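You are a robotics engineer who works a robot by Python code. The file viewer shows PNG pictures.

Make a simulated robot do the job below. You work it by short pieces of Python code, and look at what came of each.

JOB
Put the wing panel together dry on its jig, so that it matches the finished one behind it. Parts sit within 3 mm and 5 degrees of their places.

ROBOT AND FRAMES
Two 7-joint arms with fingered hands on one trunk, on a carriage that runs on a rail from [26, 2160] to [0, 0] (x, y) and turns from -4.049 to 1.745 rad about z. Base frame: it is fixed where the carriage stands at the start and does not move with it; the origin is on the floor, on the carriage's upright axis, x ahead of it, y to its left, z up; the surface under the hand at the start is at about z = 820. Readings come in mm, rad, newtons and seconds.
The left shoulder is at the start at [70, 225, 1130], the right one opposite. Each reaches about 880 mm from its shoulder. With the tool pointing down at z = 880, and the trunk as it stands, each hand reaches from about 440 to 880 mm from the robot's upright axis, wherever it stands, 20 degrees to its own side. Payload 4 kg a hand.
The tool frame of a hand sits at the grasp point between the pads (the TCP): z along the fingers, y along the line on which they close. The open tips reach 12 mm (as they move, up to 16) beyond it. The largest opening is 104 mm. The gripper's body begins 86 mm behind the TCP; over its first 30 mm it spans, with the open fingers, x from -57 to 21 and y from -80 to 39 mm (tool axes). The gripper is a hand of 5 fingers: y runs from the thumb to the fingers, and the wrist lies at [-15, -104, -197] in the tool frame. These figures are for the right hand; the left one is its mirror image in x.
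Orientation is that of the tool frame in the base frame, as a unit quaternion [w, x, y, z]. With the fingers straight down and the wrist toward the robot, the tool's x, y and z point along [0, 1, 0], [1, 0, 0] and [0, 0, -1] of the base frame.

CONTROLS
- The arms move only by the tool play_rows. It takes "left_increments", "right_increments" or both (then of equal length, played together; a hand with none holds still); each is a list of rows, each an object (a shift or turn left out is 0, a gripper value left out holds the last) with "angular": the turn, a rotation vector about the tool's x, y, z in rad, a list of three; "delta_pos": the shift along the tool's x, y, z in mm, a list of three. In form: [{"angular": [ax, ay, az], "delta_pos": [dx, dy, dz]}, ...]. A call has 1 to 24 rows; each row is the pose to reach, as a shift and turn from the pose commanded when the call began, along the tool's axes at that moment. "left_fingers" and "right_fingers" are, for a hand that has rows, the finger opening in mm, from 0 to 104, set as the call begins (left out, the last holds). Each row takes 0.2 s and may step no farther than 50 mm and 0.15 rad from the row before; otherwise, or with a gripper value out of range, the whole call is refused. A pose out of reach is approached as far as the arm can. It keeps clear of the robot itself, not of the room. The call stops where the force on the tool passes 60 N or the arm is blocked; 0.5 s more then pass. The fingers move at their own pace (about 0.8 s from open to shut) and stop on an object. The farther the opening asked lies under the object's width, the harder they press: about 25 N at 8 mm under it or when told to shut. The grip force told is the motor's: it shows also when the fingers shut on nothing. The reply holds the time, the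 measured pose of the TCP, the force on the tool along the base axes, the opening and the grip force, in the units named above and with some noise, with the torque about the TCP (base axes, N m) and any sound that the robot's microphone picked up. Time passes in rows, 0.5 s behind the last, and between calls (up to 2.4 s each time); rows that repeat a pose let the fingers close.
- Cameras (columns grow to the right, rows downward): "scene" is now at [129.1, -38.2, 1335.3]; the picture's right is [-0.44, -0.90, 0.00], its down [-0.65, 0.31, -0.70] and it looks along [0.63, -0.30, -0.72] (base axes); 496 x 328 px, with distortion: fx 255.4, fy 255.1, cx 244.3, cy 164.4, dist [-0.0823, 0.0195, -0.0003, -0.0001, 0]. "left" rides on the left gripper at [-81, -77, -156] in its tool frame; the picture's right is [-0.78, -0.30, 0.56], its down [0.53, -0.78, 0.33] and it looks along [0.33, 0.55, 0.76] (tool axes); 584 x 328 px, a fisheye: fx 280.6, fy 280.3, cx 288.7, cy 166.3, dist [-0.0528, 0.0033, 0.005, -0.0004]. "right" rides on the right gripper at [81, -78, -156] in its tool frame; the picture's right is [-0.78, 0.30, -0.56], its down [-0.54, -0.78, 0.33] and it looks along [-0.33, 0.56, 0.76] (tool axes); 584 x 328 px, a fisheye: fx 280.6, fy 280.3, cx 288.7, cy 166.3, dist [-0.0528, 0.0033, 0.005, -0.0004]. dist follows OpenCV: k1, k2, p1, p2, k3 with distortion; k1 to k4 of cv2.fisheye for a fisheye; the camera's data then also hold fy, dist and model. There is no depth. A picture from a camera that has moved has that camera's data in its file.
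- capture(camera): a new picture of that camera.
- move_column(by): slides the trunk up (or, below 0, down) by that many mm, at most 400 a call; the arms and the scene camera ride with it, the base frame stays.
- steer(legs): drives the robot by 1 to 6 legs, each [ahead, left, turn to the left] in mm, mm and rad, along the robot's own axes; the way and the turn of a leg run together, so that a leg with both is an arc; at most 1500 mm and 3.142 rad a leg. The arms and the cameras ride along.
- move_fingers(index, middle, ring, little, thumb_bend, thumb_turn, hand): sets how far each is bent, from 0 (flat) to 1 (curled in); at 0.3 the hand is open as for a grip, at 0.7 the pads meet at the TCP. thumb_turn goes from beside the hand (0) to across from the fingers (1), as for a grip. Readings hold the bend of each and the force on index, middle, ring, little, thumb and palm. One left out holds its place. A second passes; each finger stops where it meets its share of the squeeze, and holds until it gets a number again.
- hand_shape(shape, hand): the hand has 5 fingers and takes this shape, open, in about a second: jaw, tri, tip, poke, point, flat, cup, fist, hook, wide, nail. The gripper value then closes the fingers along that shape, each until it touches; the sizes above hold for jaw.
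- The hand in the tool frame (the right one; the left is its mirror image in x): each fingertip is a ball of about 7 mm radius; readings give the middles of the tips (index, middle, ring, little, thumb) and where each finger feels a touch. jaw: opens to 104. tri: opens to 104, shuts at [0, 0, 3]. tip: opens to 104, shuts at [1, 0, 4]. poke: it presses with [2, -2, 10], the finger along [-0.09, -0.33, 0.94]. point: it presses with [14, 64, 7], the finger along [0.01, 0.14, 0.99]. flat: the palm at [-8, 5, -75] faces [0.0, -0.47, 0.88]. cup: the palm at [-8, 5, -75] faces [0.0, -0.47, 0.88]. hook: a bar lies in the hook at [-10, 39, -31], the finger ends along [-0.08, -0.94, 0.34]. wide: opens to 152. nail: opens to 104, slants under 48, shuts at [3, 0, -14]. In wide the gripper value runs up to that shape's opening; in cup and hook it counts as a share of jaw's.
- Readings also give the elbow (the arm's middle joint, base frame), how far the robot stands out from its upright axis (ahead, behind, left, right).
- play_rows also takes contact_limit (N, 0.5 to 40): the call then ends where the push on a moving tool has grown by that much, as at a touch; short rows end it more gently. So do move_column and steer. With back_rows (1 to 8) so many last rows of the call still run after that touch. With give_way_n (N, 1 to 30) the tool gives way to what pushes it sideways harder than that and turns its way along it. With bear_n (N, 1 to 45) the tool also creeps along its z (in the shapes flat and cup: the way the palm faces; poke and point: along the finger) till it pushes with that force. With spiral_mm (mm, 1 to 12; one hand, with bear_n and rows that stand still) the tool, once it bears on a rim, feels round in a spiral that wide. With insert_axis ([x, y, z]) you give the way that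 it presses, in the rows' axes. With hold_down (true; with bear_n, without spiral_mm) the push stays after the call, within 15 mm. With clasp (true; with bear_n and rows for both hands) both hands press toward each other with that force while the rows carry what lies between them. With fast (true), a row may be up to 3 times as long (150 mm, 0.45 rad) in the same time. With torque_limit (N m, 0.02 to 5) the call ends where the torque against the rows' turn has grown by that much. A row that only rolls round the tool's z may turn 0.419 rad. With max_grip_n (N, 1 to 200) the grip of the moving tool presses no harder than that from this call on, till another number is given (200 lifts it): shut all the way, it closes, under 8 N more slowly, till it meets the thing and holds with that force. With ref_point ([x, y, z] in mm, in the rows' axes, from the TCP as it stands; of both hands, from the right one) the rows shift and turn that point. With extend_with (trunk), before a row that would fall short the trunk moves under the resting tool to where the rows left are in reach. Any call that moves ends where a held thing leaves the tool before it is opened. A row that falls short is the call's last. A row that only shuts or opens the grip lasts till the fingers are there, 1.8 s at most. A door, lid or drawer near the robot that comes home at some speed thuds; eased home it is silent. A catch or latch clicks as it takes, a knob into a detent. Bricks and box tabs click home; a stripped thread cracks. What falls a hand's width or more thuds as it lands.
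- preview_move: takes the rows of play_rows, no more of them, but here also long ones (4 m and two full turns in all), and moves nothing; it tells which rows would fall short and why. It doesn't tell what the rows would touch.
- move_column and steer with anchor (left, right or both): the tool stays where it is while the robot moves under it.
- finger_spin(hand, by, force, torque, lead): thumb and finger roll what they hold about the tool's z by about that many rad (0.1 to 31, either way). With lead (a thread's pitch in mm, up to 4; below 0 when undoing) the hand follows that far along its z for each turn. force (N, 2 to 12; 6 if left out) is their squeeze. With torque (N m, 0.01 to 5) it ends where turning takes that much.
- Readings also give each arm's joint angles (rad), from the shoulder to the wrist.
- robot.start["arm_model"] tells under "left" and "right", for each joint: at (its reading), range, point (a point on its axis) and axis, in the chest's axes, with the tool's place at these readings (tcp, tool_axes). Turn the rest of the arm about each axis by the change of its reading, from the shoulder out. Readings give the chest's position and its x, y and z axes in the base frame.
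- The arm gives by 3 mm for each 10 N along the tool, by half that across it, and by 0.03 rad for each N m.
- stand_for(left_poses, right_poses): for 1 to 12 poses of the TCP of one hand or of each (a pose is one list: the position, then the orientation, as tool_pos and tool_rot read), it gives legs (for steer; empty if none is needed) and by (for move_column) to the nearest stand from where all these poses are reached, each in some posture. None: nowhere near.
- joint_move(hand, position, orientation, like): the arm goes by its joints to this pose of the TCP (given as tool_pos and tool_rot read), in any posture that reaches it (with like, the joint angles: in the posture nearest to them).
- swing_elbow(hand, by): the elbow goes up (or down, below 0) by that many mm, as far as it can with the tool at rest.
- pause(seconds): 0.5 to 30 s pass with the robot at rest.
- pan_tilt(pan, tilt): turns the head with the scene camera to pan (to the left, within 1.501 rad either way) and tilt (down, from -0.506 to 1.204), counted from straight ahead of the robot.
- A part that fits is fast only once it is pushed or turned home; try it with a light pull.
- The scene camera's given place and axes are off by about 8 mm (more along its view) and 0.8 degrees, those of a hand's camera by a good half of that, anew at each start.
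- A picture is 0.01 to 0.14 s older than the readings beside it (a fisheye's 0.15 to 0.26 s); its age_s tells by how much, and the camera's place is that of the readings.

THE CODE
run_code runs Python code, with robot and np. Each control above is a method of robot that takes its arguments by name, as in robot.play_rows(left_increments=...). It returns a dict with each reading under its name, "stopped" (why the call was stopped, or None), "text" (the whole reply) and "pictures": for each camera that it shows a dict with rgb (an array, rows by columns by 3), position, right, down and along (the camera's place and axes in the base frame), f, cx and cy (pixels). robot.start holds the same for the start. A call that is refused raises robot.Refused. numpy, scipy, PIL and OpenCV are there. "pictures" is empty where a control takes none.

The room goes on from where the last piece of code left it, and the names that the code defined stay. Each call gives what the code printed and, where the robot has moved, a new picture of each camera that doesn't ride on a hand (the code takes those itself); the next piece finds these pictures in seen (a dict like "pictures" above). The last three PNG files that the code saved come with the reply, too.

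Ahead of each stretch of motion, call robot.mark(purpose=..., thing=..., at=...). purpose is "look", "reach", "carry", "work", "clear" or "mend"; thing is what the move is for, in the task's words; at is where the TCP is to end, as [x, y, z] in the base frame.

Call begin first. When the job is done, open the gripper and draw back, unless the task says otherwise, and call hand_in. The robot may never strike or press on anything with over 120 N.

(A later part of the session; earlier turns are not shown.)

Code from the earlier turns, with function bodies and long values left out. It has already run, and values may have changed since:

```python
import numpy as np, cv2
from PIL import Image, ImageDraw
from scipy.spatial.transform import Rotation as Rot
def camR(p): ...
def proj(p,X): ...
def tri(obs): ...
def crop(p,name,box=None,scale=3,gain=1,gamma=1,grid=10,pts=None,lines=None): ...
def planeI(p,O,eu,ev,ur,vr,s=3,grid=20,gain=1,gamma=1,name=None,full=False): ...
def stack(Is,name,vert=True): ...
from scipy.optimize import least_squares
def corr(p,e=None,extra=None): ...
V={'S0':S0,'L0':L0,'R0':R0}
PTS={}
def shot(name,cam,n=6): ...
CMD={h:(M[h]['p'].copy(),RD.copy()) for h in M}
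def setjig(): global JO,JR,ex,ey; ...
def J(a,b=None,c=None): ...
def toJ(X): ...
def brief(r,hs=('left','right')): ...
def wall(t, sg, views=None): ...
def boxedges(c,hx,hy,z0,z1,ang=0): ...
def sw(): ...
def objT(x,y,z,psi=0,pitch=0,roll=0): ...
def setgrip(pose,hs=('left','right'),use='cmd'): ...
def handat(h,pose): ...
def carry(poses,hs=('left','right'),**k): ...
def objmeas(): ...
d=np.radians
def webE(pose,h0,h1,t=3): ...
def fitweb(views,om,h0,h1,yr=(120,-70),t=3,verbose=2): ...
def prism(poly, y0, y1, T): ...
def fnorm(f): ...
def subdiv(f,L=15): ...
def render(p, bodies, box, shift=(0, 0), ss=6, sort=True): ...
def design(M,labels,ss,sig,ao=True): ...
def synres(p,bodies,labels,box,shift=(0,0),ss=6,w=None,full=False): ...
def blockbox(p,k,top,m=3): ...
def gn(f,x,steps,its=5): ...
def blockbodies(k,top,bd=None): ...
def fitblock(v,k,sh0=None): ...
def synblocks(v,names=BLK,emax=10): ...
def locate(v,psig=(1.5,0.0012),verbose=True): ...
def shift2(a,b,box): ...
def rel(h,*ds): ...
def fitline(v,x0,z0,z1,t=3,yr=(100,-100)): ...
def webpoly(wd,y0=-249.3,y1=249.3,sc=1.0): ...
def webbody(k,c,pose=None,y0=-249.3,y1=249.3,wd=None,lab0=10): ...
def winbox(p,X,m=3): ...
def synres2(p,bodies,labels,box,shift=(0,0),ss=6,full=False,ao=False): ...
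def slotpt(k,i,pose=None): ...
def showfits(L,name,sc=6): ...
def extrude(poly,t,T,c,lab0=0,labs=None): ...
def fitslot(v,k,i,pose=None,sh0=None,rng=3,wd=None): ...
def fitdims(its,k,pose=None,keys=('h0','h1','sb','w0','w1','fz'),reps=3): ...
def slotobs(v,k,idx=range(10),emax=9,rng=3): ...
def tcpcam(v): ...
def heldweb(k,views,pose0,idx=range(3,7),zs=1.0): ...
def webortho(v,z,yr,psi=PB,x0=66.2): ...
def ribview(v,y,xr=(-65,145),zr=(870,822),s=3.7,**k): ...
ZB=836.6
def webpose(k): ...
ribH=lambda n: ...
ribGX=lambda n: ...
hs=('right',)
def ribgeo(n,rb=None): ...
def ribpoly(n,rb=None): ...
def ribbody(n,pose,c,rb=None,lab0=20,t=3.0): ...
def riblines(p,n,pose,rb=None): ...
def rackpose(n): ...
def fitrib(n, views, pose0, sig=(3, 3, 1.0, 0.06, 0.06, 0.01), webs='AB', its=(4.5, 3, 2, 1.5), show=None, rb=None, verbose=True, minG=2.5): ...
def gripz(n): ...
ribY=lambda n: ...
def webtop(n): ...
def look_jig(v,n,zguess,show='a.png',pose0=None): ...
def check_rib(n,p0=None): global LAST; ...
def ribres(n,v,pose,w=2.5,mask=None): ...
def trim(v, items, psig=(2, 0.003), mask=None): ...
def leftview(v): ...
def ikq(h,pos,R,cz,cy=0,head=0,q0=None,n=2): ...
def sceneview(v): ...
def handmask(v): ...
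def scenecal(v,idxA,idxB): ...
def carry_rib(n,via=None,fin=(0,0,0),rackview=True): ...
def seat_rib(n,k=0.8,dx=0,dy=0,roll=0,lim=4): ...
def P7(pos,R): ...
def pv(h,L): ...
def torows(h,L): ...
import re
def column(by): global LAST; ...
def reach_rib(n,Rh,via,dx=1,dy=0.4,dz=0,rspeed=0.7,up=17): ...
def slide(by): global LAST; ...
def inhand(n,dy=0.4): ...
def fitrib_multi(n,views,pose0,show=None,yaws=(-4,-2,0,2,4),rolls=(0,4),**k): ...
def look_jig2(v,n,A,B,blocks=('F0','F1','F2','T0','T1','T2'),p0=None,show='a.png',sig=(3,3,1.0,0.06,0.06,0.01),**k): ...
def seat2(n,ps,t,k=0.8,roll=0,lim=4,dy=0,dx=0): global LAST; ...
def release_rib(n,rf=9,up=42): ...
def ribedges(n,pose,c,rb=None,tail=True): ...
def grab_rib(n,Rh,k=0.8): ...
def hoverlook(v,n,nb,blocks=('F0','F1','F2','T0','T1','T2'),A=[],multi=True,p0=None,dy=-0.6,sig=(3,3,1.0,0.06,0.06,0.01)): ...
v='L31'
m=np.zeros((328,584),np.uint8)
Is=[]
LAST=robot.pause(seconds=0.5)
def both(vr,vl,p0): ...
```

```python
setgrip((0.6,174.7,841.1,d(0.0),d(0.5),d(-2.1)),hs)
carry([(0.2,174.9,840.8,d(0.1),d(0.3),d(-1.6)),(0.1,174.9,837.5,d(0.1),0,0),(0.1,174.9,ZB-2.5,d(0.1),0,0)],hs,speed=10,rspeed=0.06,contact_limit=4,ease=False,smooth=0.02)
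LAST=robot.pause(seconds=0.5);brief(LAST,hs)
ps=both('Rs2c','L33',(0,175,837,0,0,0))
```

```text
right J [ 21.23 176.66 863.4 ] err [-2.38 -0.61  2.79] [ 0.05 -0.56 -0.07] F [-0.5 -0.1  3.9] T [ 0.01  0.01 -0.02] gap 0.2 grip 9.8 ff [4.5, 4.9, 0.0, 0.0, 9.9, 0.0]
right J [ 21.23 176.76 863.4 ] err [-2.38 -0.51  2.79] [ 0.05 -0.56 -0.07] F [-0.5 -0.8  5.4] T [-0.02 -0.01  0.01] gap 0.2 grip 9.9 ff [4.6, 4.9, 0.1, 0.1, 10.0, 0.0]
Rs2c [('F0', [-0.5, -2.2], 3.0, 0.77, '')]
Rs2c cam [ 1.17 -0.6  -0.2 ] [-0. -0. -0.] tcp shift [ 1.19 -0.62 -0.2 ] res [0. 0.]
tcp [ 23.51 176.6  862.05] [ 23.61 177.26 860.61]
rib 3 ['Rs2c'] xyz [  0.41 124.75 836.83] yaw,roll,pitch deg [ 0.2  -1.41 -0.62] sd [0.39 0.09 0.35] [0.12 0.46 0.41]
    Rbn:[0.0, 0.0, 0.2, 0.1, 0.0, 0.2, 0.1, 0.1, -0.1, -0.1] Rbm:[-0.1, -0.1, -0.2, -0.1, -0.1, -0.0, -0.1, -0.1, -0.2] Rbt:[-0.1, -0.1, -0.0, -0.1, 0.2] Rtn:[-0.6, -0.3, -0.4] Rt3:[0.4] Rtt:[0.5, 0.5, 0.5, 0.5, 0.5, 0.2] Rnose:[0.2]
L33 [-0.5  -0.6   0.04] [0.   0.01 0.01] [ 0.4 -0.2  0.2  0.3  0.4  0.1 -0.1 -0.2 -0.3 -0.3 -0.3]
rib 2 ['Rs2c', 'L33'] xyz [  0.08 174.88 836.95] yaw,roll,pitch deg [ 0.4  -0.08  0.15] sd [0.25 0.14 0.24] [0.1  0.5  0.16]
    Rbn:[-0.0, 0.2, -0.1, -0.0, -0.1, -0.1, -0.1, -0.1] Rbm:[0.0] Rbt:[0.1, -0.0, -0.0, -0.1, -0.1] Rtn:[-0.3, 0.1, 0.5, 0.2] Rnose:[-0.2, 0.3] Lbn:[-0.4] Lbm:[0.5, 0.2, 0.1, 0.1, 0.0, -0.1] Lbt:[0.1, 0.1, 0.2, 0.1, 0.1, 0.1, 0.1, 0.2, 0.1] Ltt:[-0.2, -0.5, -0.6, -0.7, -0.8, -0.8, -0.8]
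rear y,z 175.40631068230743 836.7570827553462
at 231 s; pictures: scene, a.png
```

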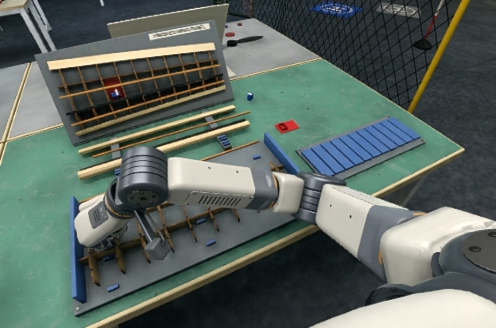

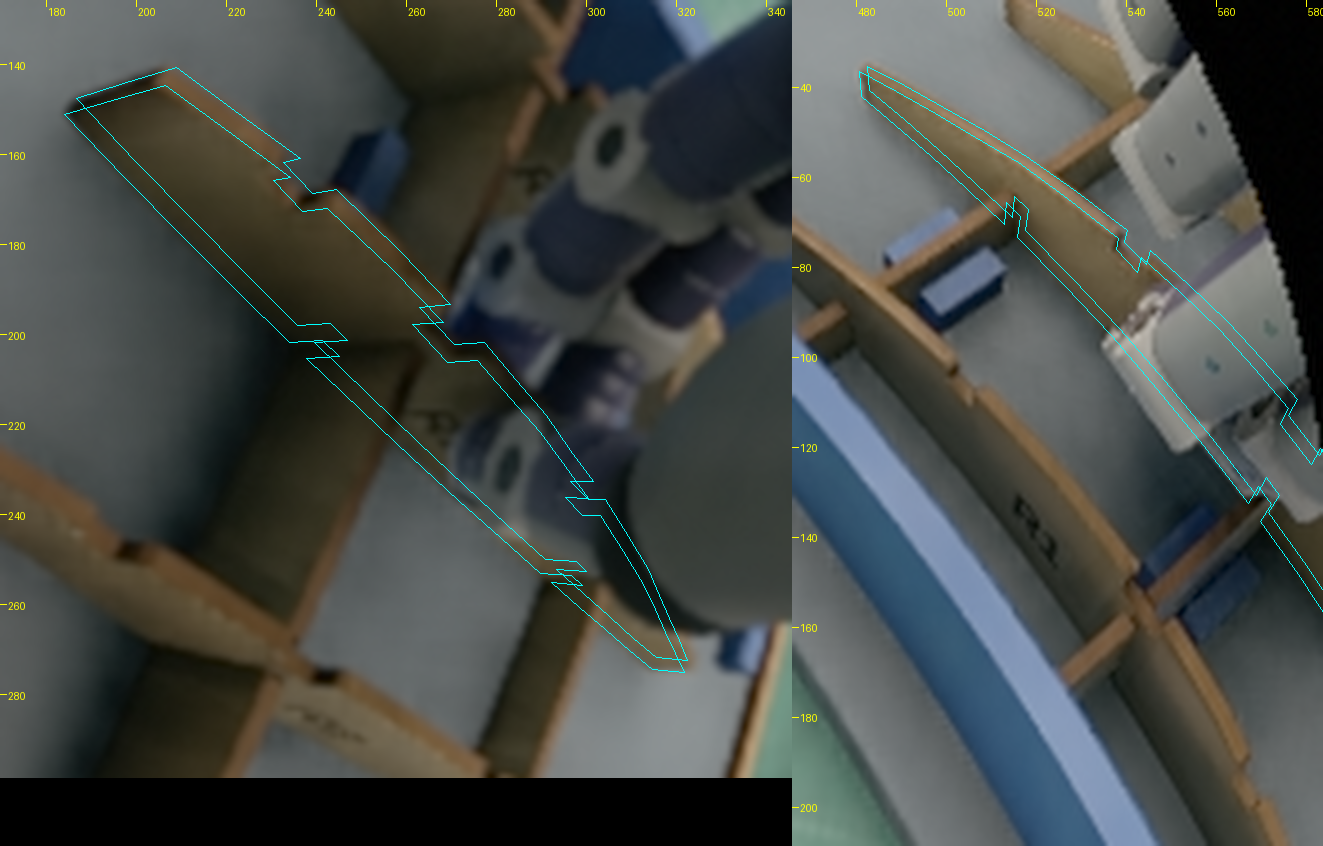

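```python
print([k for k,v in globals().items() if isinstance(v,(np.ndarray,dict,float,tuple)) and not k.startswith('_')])
print(list(V.keys()))
print({k:v.round(1).tolist() for k,v in PTS.items() if not re.match(r'[AB]_',k)})
for v in V:
    p=V[v]
    if p['cam']!='scene':
        X=np.array([930,10,930.]);dd_=X-p['position'];uv=proj(corr(p),X)
        if 0<uv[0]<584 and 0<uv[1]<328 and dd_@p['along']>0 and np.linalg.norm(dd_)<620: print(v,toJ(p['position']).round(0),np.linalg.norm(dd_).round(0),uv.round(0))
```

```text
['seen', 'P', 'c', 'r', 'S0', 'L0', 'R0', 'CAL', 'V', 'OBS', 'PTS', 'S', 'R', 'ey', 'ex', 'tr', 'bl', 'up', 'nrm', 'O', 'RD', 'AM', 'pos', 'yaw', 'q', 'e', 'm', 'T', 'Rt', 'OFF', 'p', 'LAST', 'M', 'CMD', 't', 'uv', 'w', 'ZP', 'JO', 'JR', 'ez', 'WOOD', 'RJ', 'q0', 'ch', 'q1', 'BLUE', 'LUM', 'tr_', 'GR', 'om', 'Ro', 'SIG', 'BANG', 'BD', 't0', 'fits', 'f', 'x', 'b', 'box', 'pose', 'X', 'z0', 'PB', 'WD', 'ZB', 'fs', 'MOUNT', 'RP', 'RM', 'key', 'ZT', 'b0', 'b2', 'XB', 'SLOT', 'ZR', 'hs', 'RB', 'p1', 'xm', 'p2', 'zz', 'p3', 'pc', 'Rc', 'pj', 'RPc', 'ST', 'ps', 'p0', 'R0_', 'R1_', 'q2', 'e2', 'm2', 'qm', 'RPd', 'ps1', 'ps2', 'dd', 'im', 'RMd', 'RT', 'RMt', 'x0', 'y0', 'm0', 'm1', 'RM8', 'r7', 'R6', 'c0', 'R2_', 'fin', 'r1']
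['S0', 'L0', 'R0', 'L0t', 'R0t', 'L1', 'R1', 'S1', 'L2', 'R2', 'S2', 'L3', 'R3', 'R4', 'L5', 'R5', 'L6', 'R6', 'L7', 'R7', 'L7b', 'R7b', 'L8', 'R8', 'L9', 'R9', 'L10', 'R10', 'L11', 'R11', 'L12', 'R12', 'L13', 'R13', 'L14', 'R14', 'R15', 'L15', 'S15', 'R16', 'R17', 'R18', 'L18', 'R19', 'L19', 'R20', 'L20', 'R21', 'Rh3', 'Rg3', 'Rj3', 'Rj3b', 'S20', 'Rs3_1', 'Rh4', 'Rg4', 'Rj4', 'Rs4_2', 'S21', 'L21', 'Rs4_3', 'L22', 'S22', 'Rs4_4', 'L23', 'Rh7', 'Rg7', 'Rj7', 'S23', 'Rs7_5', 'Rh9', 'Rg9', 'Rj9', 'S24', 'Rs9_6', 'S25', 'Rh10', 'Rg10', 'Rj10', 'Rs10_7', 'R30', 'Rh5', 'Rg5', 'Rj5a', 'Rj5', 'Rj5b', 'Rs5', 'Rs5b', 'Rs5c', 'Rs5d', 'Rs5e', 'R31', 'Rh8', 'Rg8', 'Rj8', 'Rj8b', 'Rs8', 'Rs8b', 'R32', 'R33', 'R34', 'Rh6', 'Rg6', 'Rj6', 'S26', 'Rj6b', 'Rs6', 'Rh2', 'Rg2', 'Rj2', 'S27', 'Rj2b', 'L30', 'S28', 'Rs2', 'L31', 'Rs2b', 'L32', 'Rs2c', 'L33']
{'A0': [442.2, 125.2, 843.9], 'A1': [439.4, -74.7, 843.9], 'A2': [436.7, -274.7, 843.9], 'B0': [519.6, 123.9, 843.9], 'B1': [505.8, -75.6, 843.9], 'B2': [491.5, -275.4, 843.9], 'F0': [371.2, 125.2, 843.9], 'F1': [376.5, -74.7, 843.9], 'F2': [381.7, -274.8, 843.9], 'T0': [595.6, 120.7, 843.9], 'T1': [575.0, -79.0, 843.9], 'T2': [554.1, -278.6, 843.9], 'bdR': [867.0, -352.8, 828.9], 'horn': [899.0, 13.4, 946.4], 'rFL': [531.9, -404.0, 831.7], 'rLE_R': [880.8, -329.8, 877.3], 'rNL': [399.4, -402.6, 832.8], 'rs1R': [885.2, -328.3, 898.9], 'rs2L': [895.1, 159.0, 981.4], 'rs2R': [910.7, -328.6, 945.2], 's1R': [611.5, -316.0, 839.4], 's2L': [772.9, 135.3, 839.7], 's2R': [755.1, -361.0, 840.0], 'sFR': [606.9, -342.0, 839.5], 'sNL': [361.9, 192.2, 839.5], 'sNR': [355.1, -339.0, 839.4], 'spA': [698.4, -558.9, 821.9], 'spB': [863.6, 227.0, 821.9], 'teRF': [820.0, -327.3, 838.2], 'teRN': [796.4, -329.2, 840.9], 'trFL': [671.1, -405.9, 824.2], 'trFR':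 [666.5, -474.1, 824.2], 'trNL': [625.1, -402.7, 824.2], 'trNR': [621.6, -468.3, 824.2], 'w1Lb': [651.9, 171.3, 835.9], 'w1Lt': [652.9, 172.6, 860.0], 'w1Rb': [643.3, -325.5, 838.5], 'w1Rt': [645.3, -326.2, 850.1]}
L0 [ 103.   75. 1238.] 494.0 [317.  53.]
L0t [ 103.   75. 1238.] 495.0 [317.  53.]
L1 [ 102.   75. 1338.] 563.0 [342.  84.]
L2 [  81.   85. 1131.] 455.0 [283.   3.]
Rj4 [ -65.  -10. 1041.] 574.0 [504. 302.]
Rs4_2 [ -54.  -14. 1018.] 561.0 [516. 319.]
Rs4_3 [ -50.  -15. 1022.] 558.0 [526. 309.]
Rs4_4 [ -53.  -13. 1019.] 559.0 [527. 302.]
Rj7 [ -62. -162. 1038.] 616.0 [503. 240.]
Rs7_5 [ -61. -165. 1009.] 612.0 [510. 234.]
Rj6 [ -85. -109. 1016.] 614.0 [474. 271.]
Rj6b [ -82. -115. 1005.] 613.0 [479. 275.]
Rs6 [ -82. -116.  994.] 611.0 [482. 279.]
at 231 s; pictures: none, as the robot has not moved
```

```python
X=PTS['horn']+[8,0,0];Is=[]
for v in V:
    p=corr(V[v]);dd_=X-p['position'];uv=proj(p,X);H,W=p['rgb'].shape[:2]
    if 8<uv[0]<W-8 and 8<uv[1]<H-8 and dd_@p['along']>0 and (p['cam']=='scene' or np.hypot(uv[0]-p['cx'],uv[1]-p['cy'])<283):
        w=np.asarray(p['rgb'])[int(uv[1])-8:int(uv[1])+8,int(uv[0])-8:int(uv[0])+8]
        red=((w[...,0]-w[...,1])>45).sum()
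        if red>5 and np.linalg.norm(dd_)<900:
            print(v,toJ(p['position']).round(0),np.linalg.norm(dd_).round(0),uv.round(0),red)
            Is.append((np.linalg.norm(dd_),v,uv))
Is.sort(key=lambda a:a[0]);T_=[]
for dist,v,uv in Is[:12]:
    p=V[v];H,W=p['rgb'].shape[:2];x0=int(np.clip(uv[0]-25,0,W-50));y0=int(np.clip(uv[1]-25,0,H-50))
    I=crop(p,None,(x0,y0,x0+50,y0+50),8,gamma=0.7);ImageDraw.Draw(I).text((200,380),v,fill=(255,255,255));T_.append(I)
stack([stack(T_[i:i+4],'t.png',False) for i in range(0,len(T_),4)],'a.png')
```

```text
S0 [-317.   34. 1329.] 874.0 [116.  90.] 127
L0 [ 109.   79. 1231.] 457.0 [315.  55.] 133
L0t [ 109.   79. 1231.] 457.0 [316.  55.] 133
L1 [ 107.   79. 1331.] 526.0 [342.  87.] 92
R15 [ -54. -498. 1089.] 802.0 [473. 114.] 25
R16 [ -57. -500. 1036.] 797.0 [488. 106.] 10
Rh4 [ -61. -439. 1024.] 754.0 [483. 123.] 9
Rg4 [ -58. -440. 1007.] 751.0 [488. 119.] 6
Rh7 [ -53. -545. 1023.] 828.0 [481. 103.] 8
Rh9 [ -59. -475. 1021.] 779.0 [485. 121.] 11
Rg9 [ -59. -477. 1003.] 778.0 [491. 118.] 8
Rj9 [ -61. -260. 1028.] 641.0 [503. 189.] 20
Rs9_6 [ -59. -259. 1010.] 637.0 [514. 192.] 30
Rj10 [ -60. -305. 1031.] 666.0 [505. 173.] 22
Rs10_7 [ -62. -304. 1011.] 664.0 [512. 171.] 23
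S26 [-317.   33. 1328.] 873.0 [116.  90.] 140
S27 [-317.   33. 1329.] 874.0 [116.  90.] 127
S28 [-317.   33. 1329.] 874.0 [116.  90.] 126
at 231 s; pictures: t.png, a.png
```

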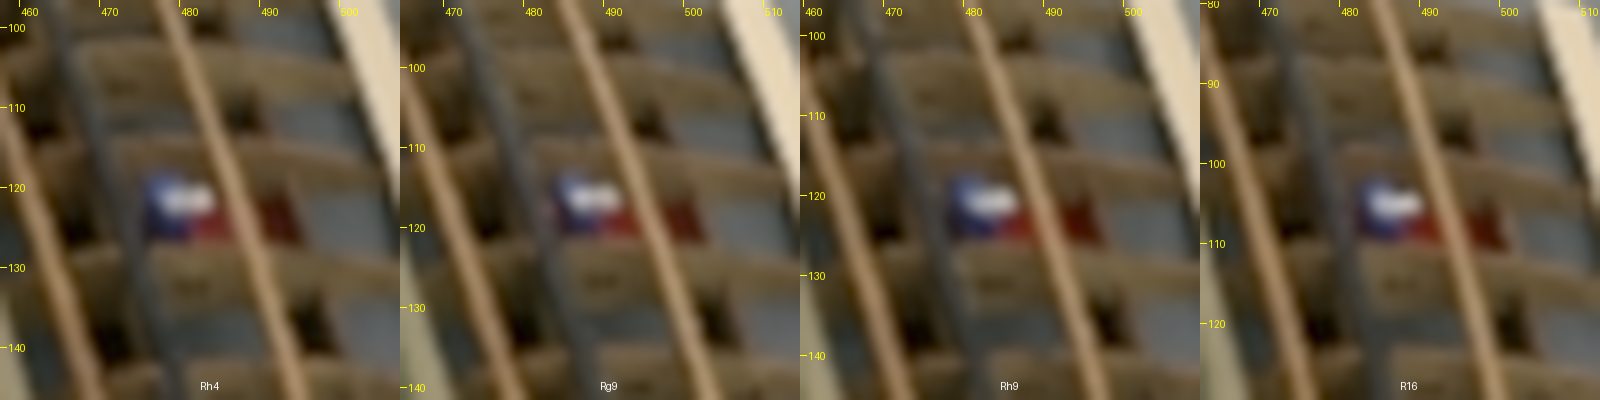

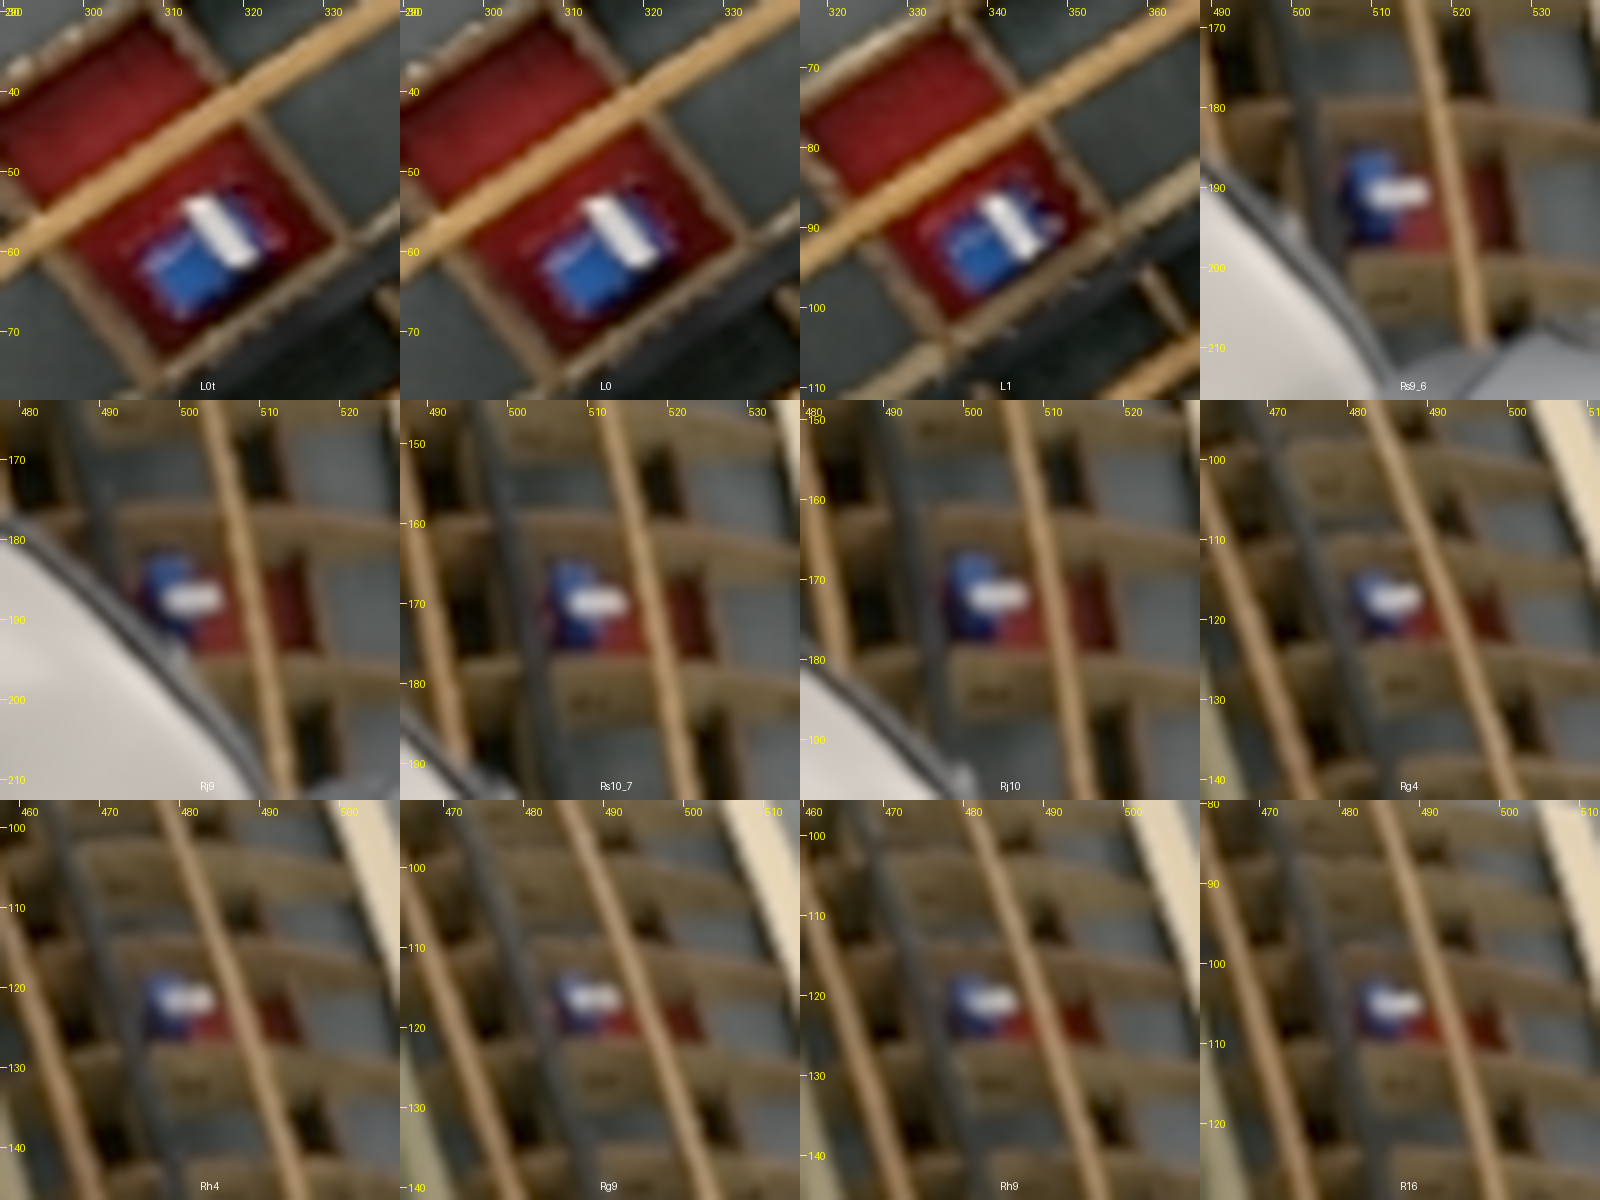

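```python
def virt(p,T):
    # camera seen from the reference panel's frame, re-expressed at the jig's place
    p=corr(p);q=dict(p);Rr=Rot.from_rotvec(T[3:]).as_matrix()
    loc=Rr.T@(p['position']-T[:3]);q['position']=J(loc+[0,0,ZB]);M=camR(p)@Rr@JR.T
    q['right'],q['down'],q['along']=M;q['extra']=None;q['virt']=True;return q
src=np.array([[-21.1,-250,19.9],[48.9,250,28.8],[30.4,-250,18.6],[22,94,30]]);dst=np.array([PTS['rs1R'],PTS['rs2L'],PTS['rs2R'],PTS['horn']])
def f(T): return np.concatenate([(src@Rot.from_rotvec(T[3:]).as_matrix().T+T[:3]-dst).ravel(),[200*(Rot.from_rotvec(T[3:]).as_matrix()[2,1]),100*(Rot.from_rotvec(T[3:]).as_matrix()[2,0]-np.sin(d(61)))]])
s=least_squares(f,[920,-80,905,0,-d(61),0]);TR=s.x;print(TR,s.fun)
def panel_lines(p):
    L=[]
    for n in range(1,11): L+=riblines(p,n,(0,ribY(n),ZB,0,0,0))
    for k in 'AB': L+=[proj(p,subdiv(f)) for f,l in webbody(k,p['position'])[-2:]]
    return L
stack([crop(virt(V['L0'],TR),None,(230,0,480,140),6,gamma=0.7,lines=panel_lines(virt(V['L0'],TR))),crop(V['L0'],None,(230,0,480,140),6,gamma=0.7)],'a.png')
stack([crop(virt(V['Rj10'],TR),None,(450,115,560,230),6,gamma=0.7,lines=panel_lines(virt(V['Rj10'],TR))),crop(V['Rj10'],None,(450,115,560,230),6,gamma=0.7)],'b.png',False)
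```

```text
[909.87 -81.23 915.21   0.03  -1.12   0.  ] [ 2.14 -3.07  0.22  5.69  8.27 -3.77  0.37 -3.39 -0.38 -8.2  -1.81  3.93  4.69  2.45]
at 231 s; pictures: a.png, b.png
```

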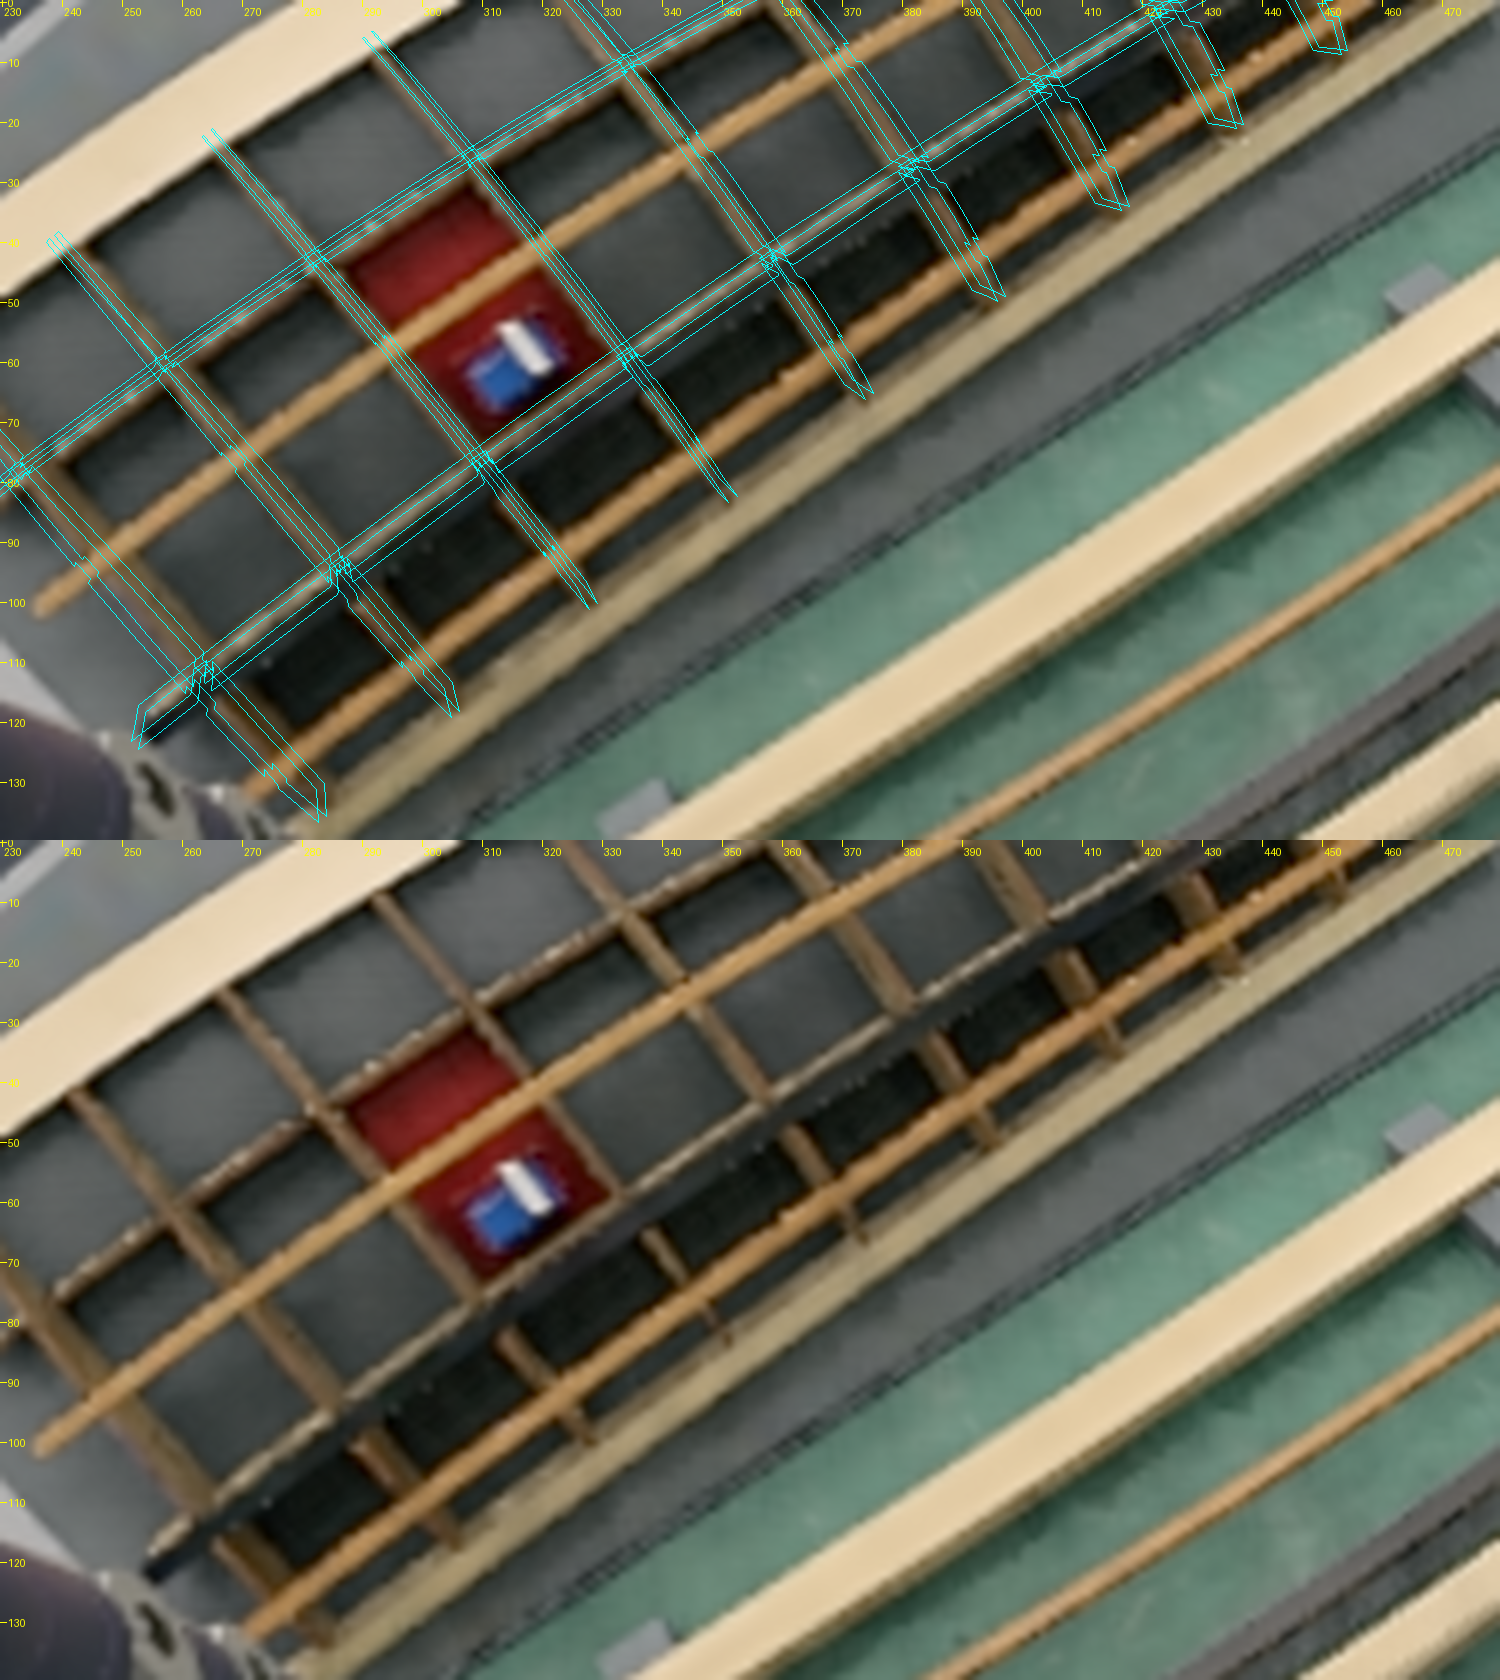

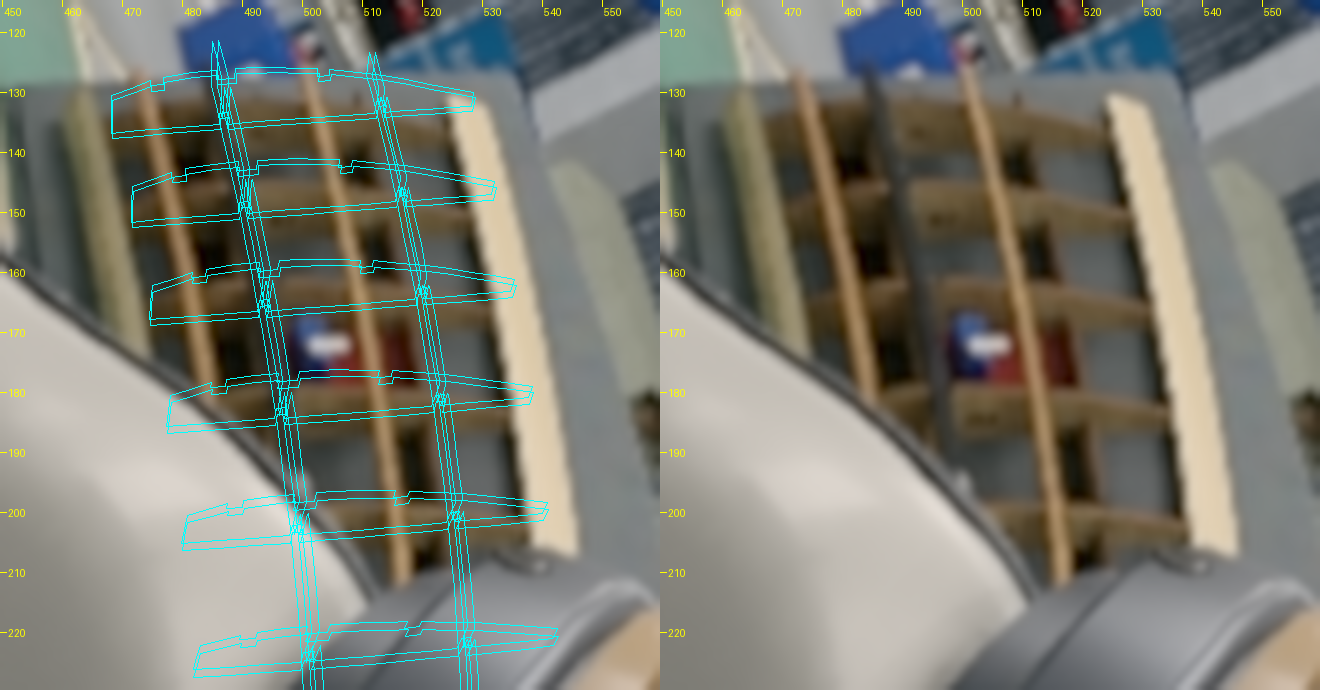

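```python
def mp(n,k):
    g=ribgeo(n);x={'f':g['s1'],'r':g['s2'],'t':g['xt']-1}[k];return np.array([x,ribY(n),g['top'](x)])
OB={'L0':[(1,'r',245.8,92),(2,'r',270,75.3),(3,'r',294.7,58.3),(4,'r',319.2,41.7),(5,'r',344.7,25.5),(6,'r',369.7,10),(1,'f',277,127.2),(2,'f',300,109.5),(3,'f',322.2,92),(4,'f',345,75),(5,'f',368,58.3),(6,'f',390,42.8),(7,'f',410.8,28.7),(8,'f',431.3,15),(2,'t',242.2,41.7),(3,'t',267,24.7),(4,'t',293,8.8)],
'Rj10':[(1,'r',502.5,131.2),(2,'r',505.8,146.2),(3,'r',509.2,162.5),(4,'r',512.5,180),(5,'r',515.8,199.7),(1,'f',475,132.2),(2,'f',478,146.7),(3,'f',481.3,163),(4,'f',484.7,180),(1,'t',526.7,137.5),(2,'t',529.2,150.8),(3,'t',531.7,167),(4,'t',535,183.7),(5,'t',538.3,203)]}
def f(T):
    Rr=Rot.from_rotvec(T[3:]).as_matrix();return np.concatenate([(proj(corr(V[v]),np.array([mp(n,k) for n,k,a,b in o])@Rr.T+T[:3])-np.array([(a,b) for n,k,a,b in o])).ravel() for v,o in OB.items()])
s=least_squares(f,TR,x_scale=[1,1,1,.002,.002,.002]);TR=s.x;print(TR,Rot.from_rotvec(TR[3:]).as_euler('ZYX',degrees=True),s.fun.round(1))
TRv={}
for v,o in OB.items():
    def g_(T):
        Rr=Rot.from_rotvec(T[3:]).as_matrix();return np.concatenate([(proj(corr(V[v]),np.array([mp(n,k) for n,k,a,b in o])@Rr.T+T[:3])-np.array([(a,b) for n,k,a,b in o])).ravel()/0.4,(T-TR)/[2,2,2,.005,.005,.005]])
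    TRv[v]=least_squares(g_,TR,x_scale=[1,1,1,.002,.002,.002]).x
    q=virt(V[v],TRv[v]);q['cam']=V[v]['cam'];V['ref_'+v]=q;print(v,toJ(q['position'])-[0,0,ZB])
def jo(p,z,xr,yr,s=8,**k): return planeI(p,J(0,0,z),JR@[0,1,0],JR@[1,0,0],(max(yr),min(yr)),(max(xr),min(xr)),s,**k)
stack([jo(V['ref_L0'],ZB+h,(-15,85),(65,135),8,grid=10,gamma=0.6,full=False) for h in (3,28)],'a.png',False)
stack([jo(V['ref_Rj10'],ZB+h,(-15,85),(65,135),8,grid=10,gamma=0.6,full=False) for h in (3,28)],'b.png',False)
print(toJ(tri([(V['ref_L0'],(316.8,57.6)),(V['ref_Rj10'],(504.3,172))])[0])-[0,0,ZB])
```

```text
[918.27 -80.3  906.36   0.01  -1.07  -0.01] [ -1.35 -61.17   1.58] [-0.   1.3 -0.6  0.4 -0.5 -0.2  0.4 -0.6  0.2 -0.4 -0.3  0.5 -0.9  0.4 -1.6  0.8 -0.5  0.6  0.2  0.1  0.6 -0.1  1.  -0.4  1.5 -0.9  0.7 -0.4 -0.9 -1.2 -0.8
 -0.9 -1.  -0.8 -0.5  0.4 -0.3  0.2 -0.5  0.3 -0.8  0.7 -1.6  0.6 -0.3 -0.2  0.1  0.2  0.1  0.3 -0.3  1.4 -0.9 -1.  -0.1  0.1  0.4 -0.2 -0.1  0.4 -1.2  0. ]
L0 [106.45  86.88 484.23]
Rj10 [-153.13 -301.1   533.48]
[24.04 95.49 29.59]
at 231 s; pictures: a.png, b.png
```

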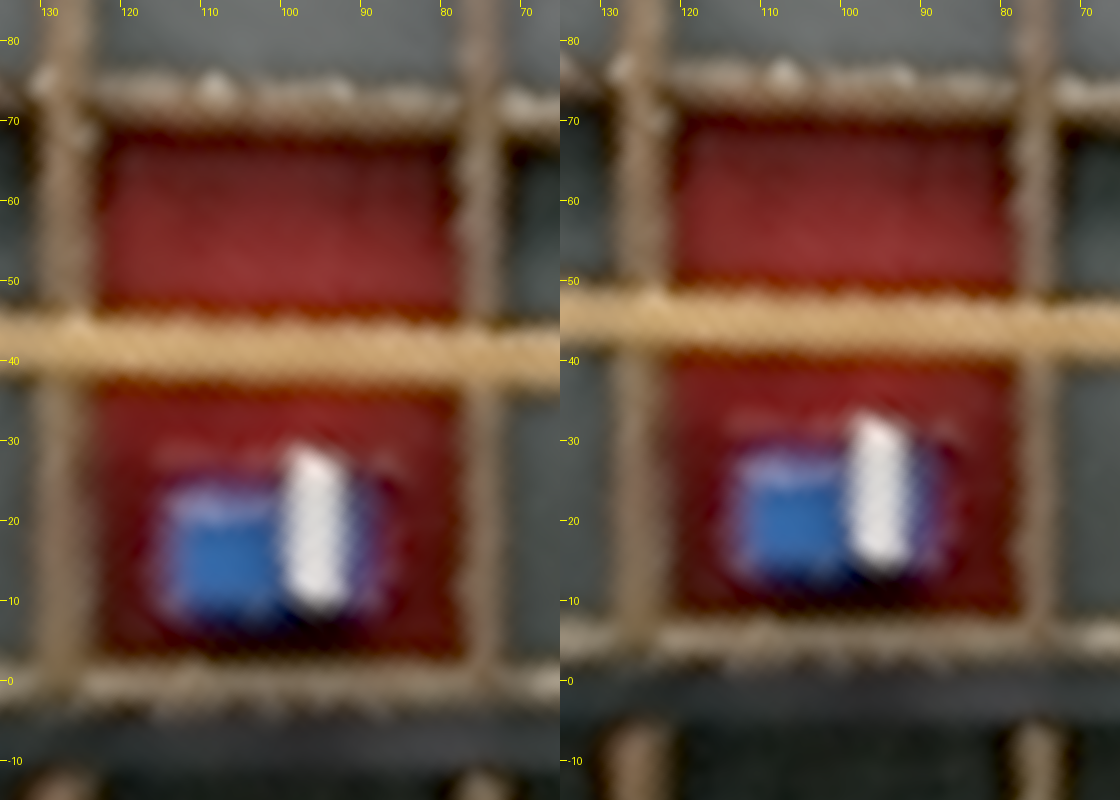

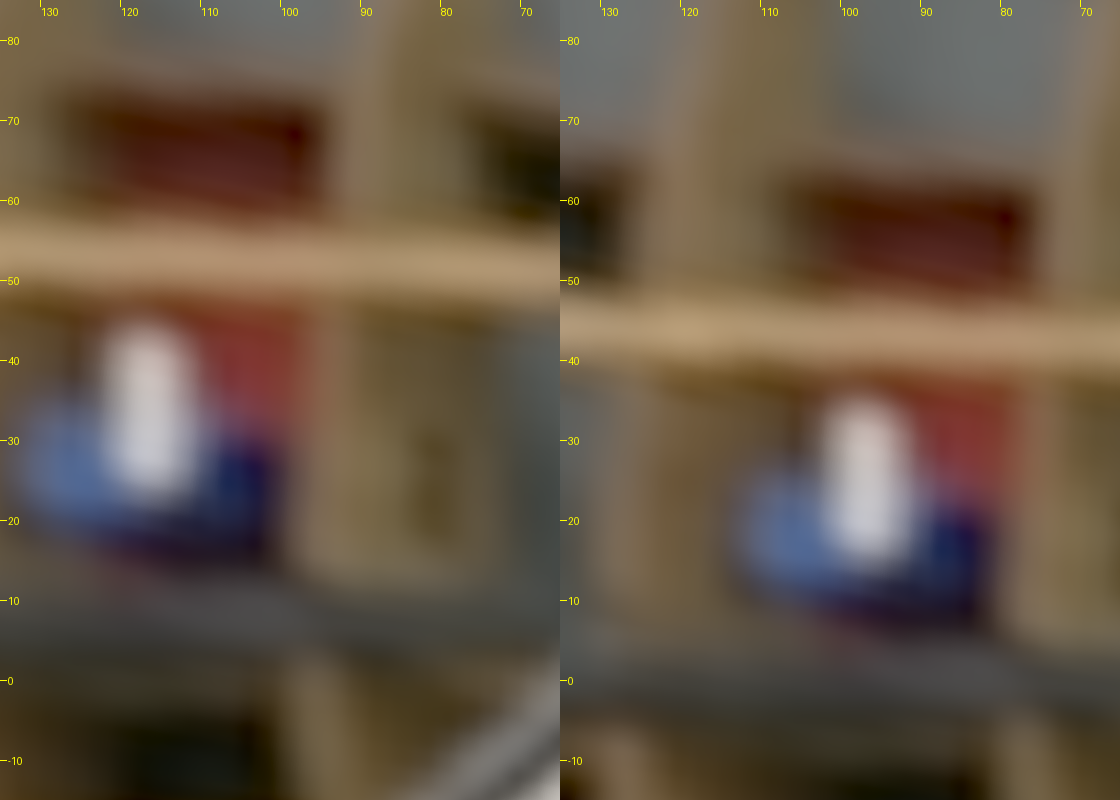

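```python
def gallery(X,name,maxd=700,half=30,sc=7,nmax=12,test=None,skip=()):
    Is=[]
    for v in V:
        if v.startswith('ref_') or v in skip: continue
        p=corr(V[v]);dd_=X-p['position'];uv=proj(p,X);H,W=p['rgb'].shape[:2]
        if 8<uv[0]<W-8 and 8<uv[1]<H-8 and dd_@p['along']>0 and (p['cam']=='scene' or np.hypot(uv[0]-p['cx'],uv[1]-p['cy'])<286):
            w=np.asarray(p['rgb'])[int(uv[1])-8:int(uv[1])+8,int(uv[0])-8:int(uv[0])+8]
            if test(w)>5 and np.linalg.norm(dd_)<maxd: Is.append((np.linalg.norm(dd_),v,uv))
    Is.sort(key=lambda a:a[0]);T_=[];print([(v,int(a)) for a,v,u in Is])
    for dist,v,uv in Is[:nmax]:
        p=V[v];H,W=p['rgb'].shape[:2];x0=int(np.clip(uv[0]-half,0,W-2*half));y0=int(np.clip(uv[1]-half,0,H-2*half))
        I=crop(p,None,(x0,y0,x0+2*half,y0+2*half),sc,gamma=0.7);ImageDraw.Draw(I).text((100,2*half*sc-15),v+str(toJ(p['position']).round(0)),fill=(255,255,255));T_.append(I)
    rows=[]
    for i in range(0,len(T_),4):
        R_=T_[i:i+4];O_=Image.new('RGB',(sum(a.size[0] for a in R_),R_[0].size[1]))
        for j,a in enumerate(R_): O_.paste(a,(j*a.size[0],0))
        rows.append(O_)
    stack(rows,name)
gallery(np.array([646,-437,826.]),'a.png',800,33,6,test=lambda w:((w[...,0]-w[...,1])>45).sum())
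gallery(np.array([830,-410,835.]),'b.png',950,16,12,test=lambda w:((w[...,2]-w[...,1])>25).sum())
```

```text
[('Rg4', 334), ('Rg9', 343), ('Rh4', 346), ('Rh9', 352), ('R33', 366), ('R12', 373), ('R11', 382), ('R5', 401), ('Rj8', 410), ('Rs8b', 410), ('Rs8', 412), ('Rj8b', 417), ('R3', 422), ('R4', 434), ('R32', 435), ('R0', 510), ('R0t', 510), ('Rs5', 540), ('Rs5b', 541), ('Rs5e', 543), ('Rj5', 544), ('Rj5b', 545), ('Rs5c', 545), ('R31', 558), ('R1', 594)]
[('R33', 450), ('R32', 502), ('R4', 521), ('R14', 531), ('R13', 536), ('R7', 573), ('R7b', 574), ('R10', 588), ('R9', 590), ('R8', 593), ('R0', 620), ('R0t', 621), ('L0', 636), ('L0t', 637), ('R1', 690), ('L1', 704), ('S27', 939), ('S28', 939), ('S0', 939)]
at 231 s; pictures: a.png, b.png
```

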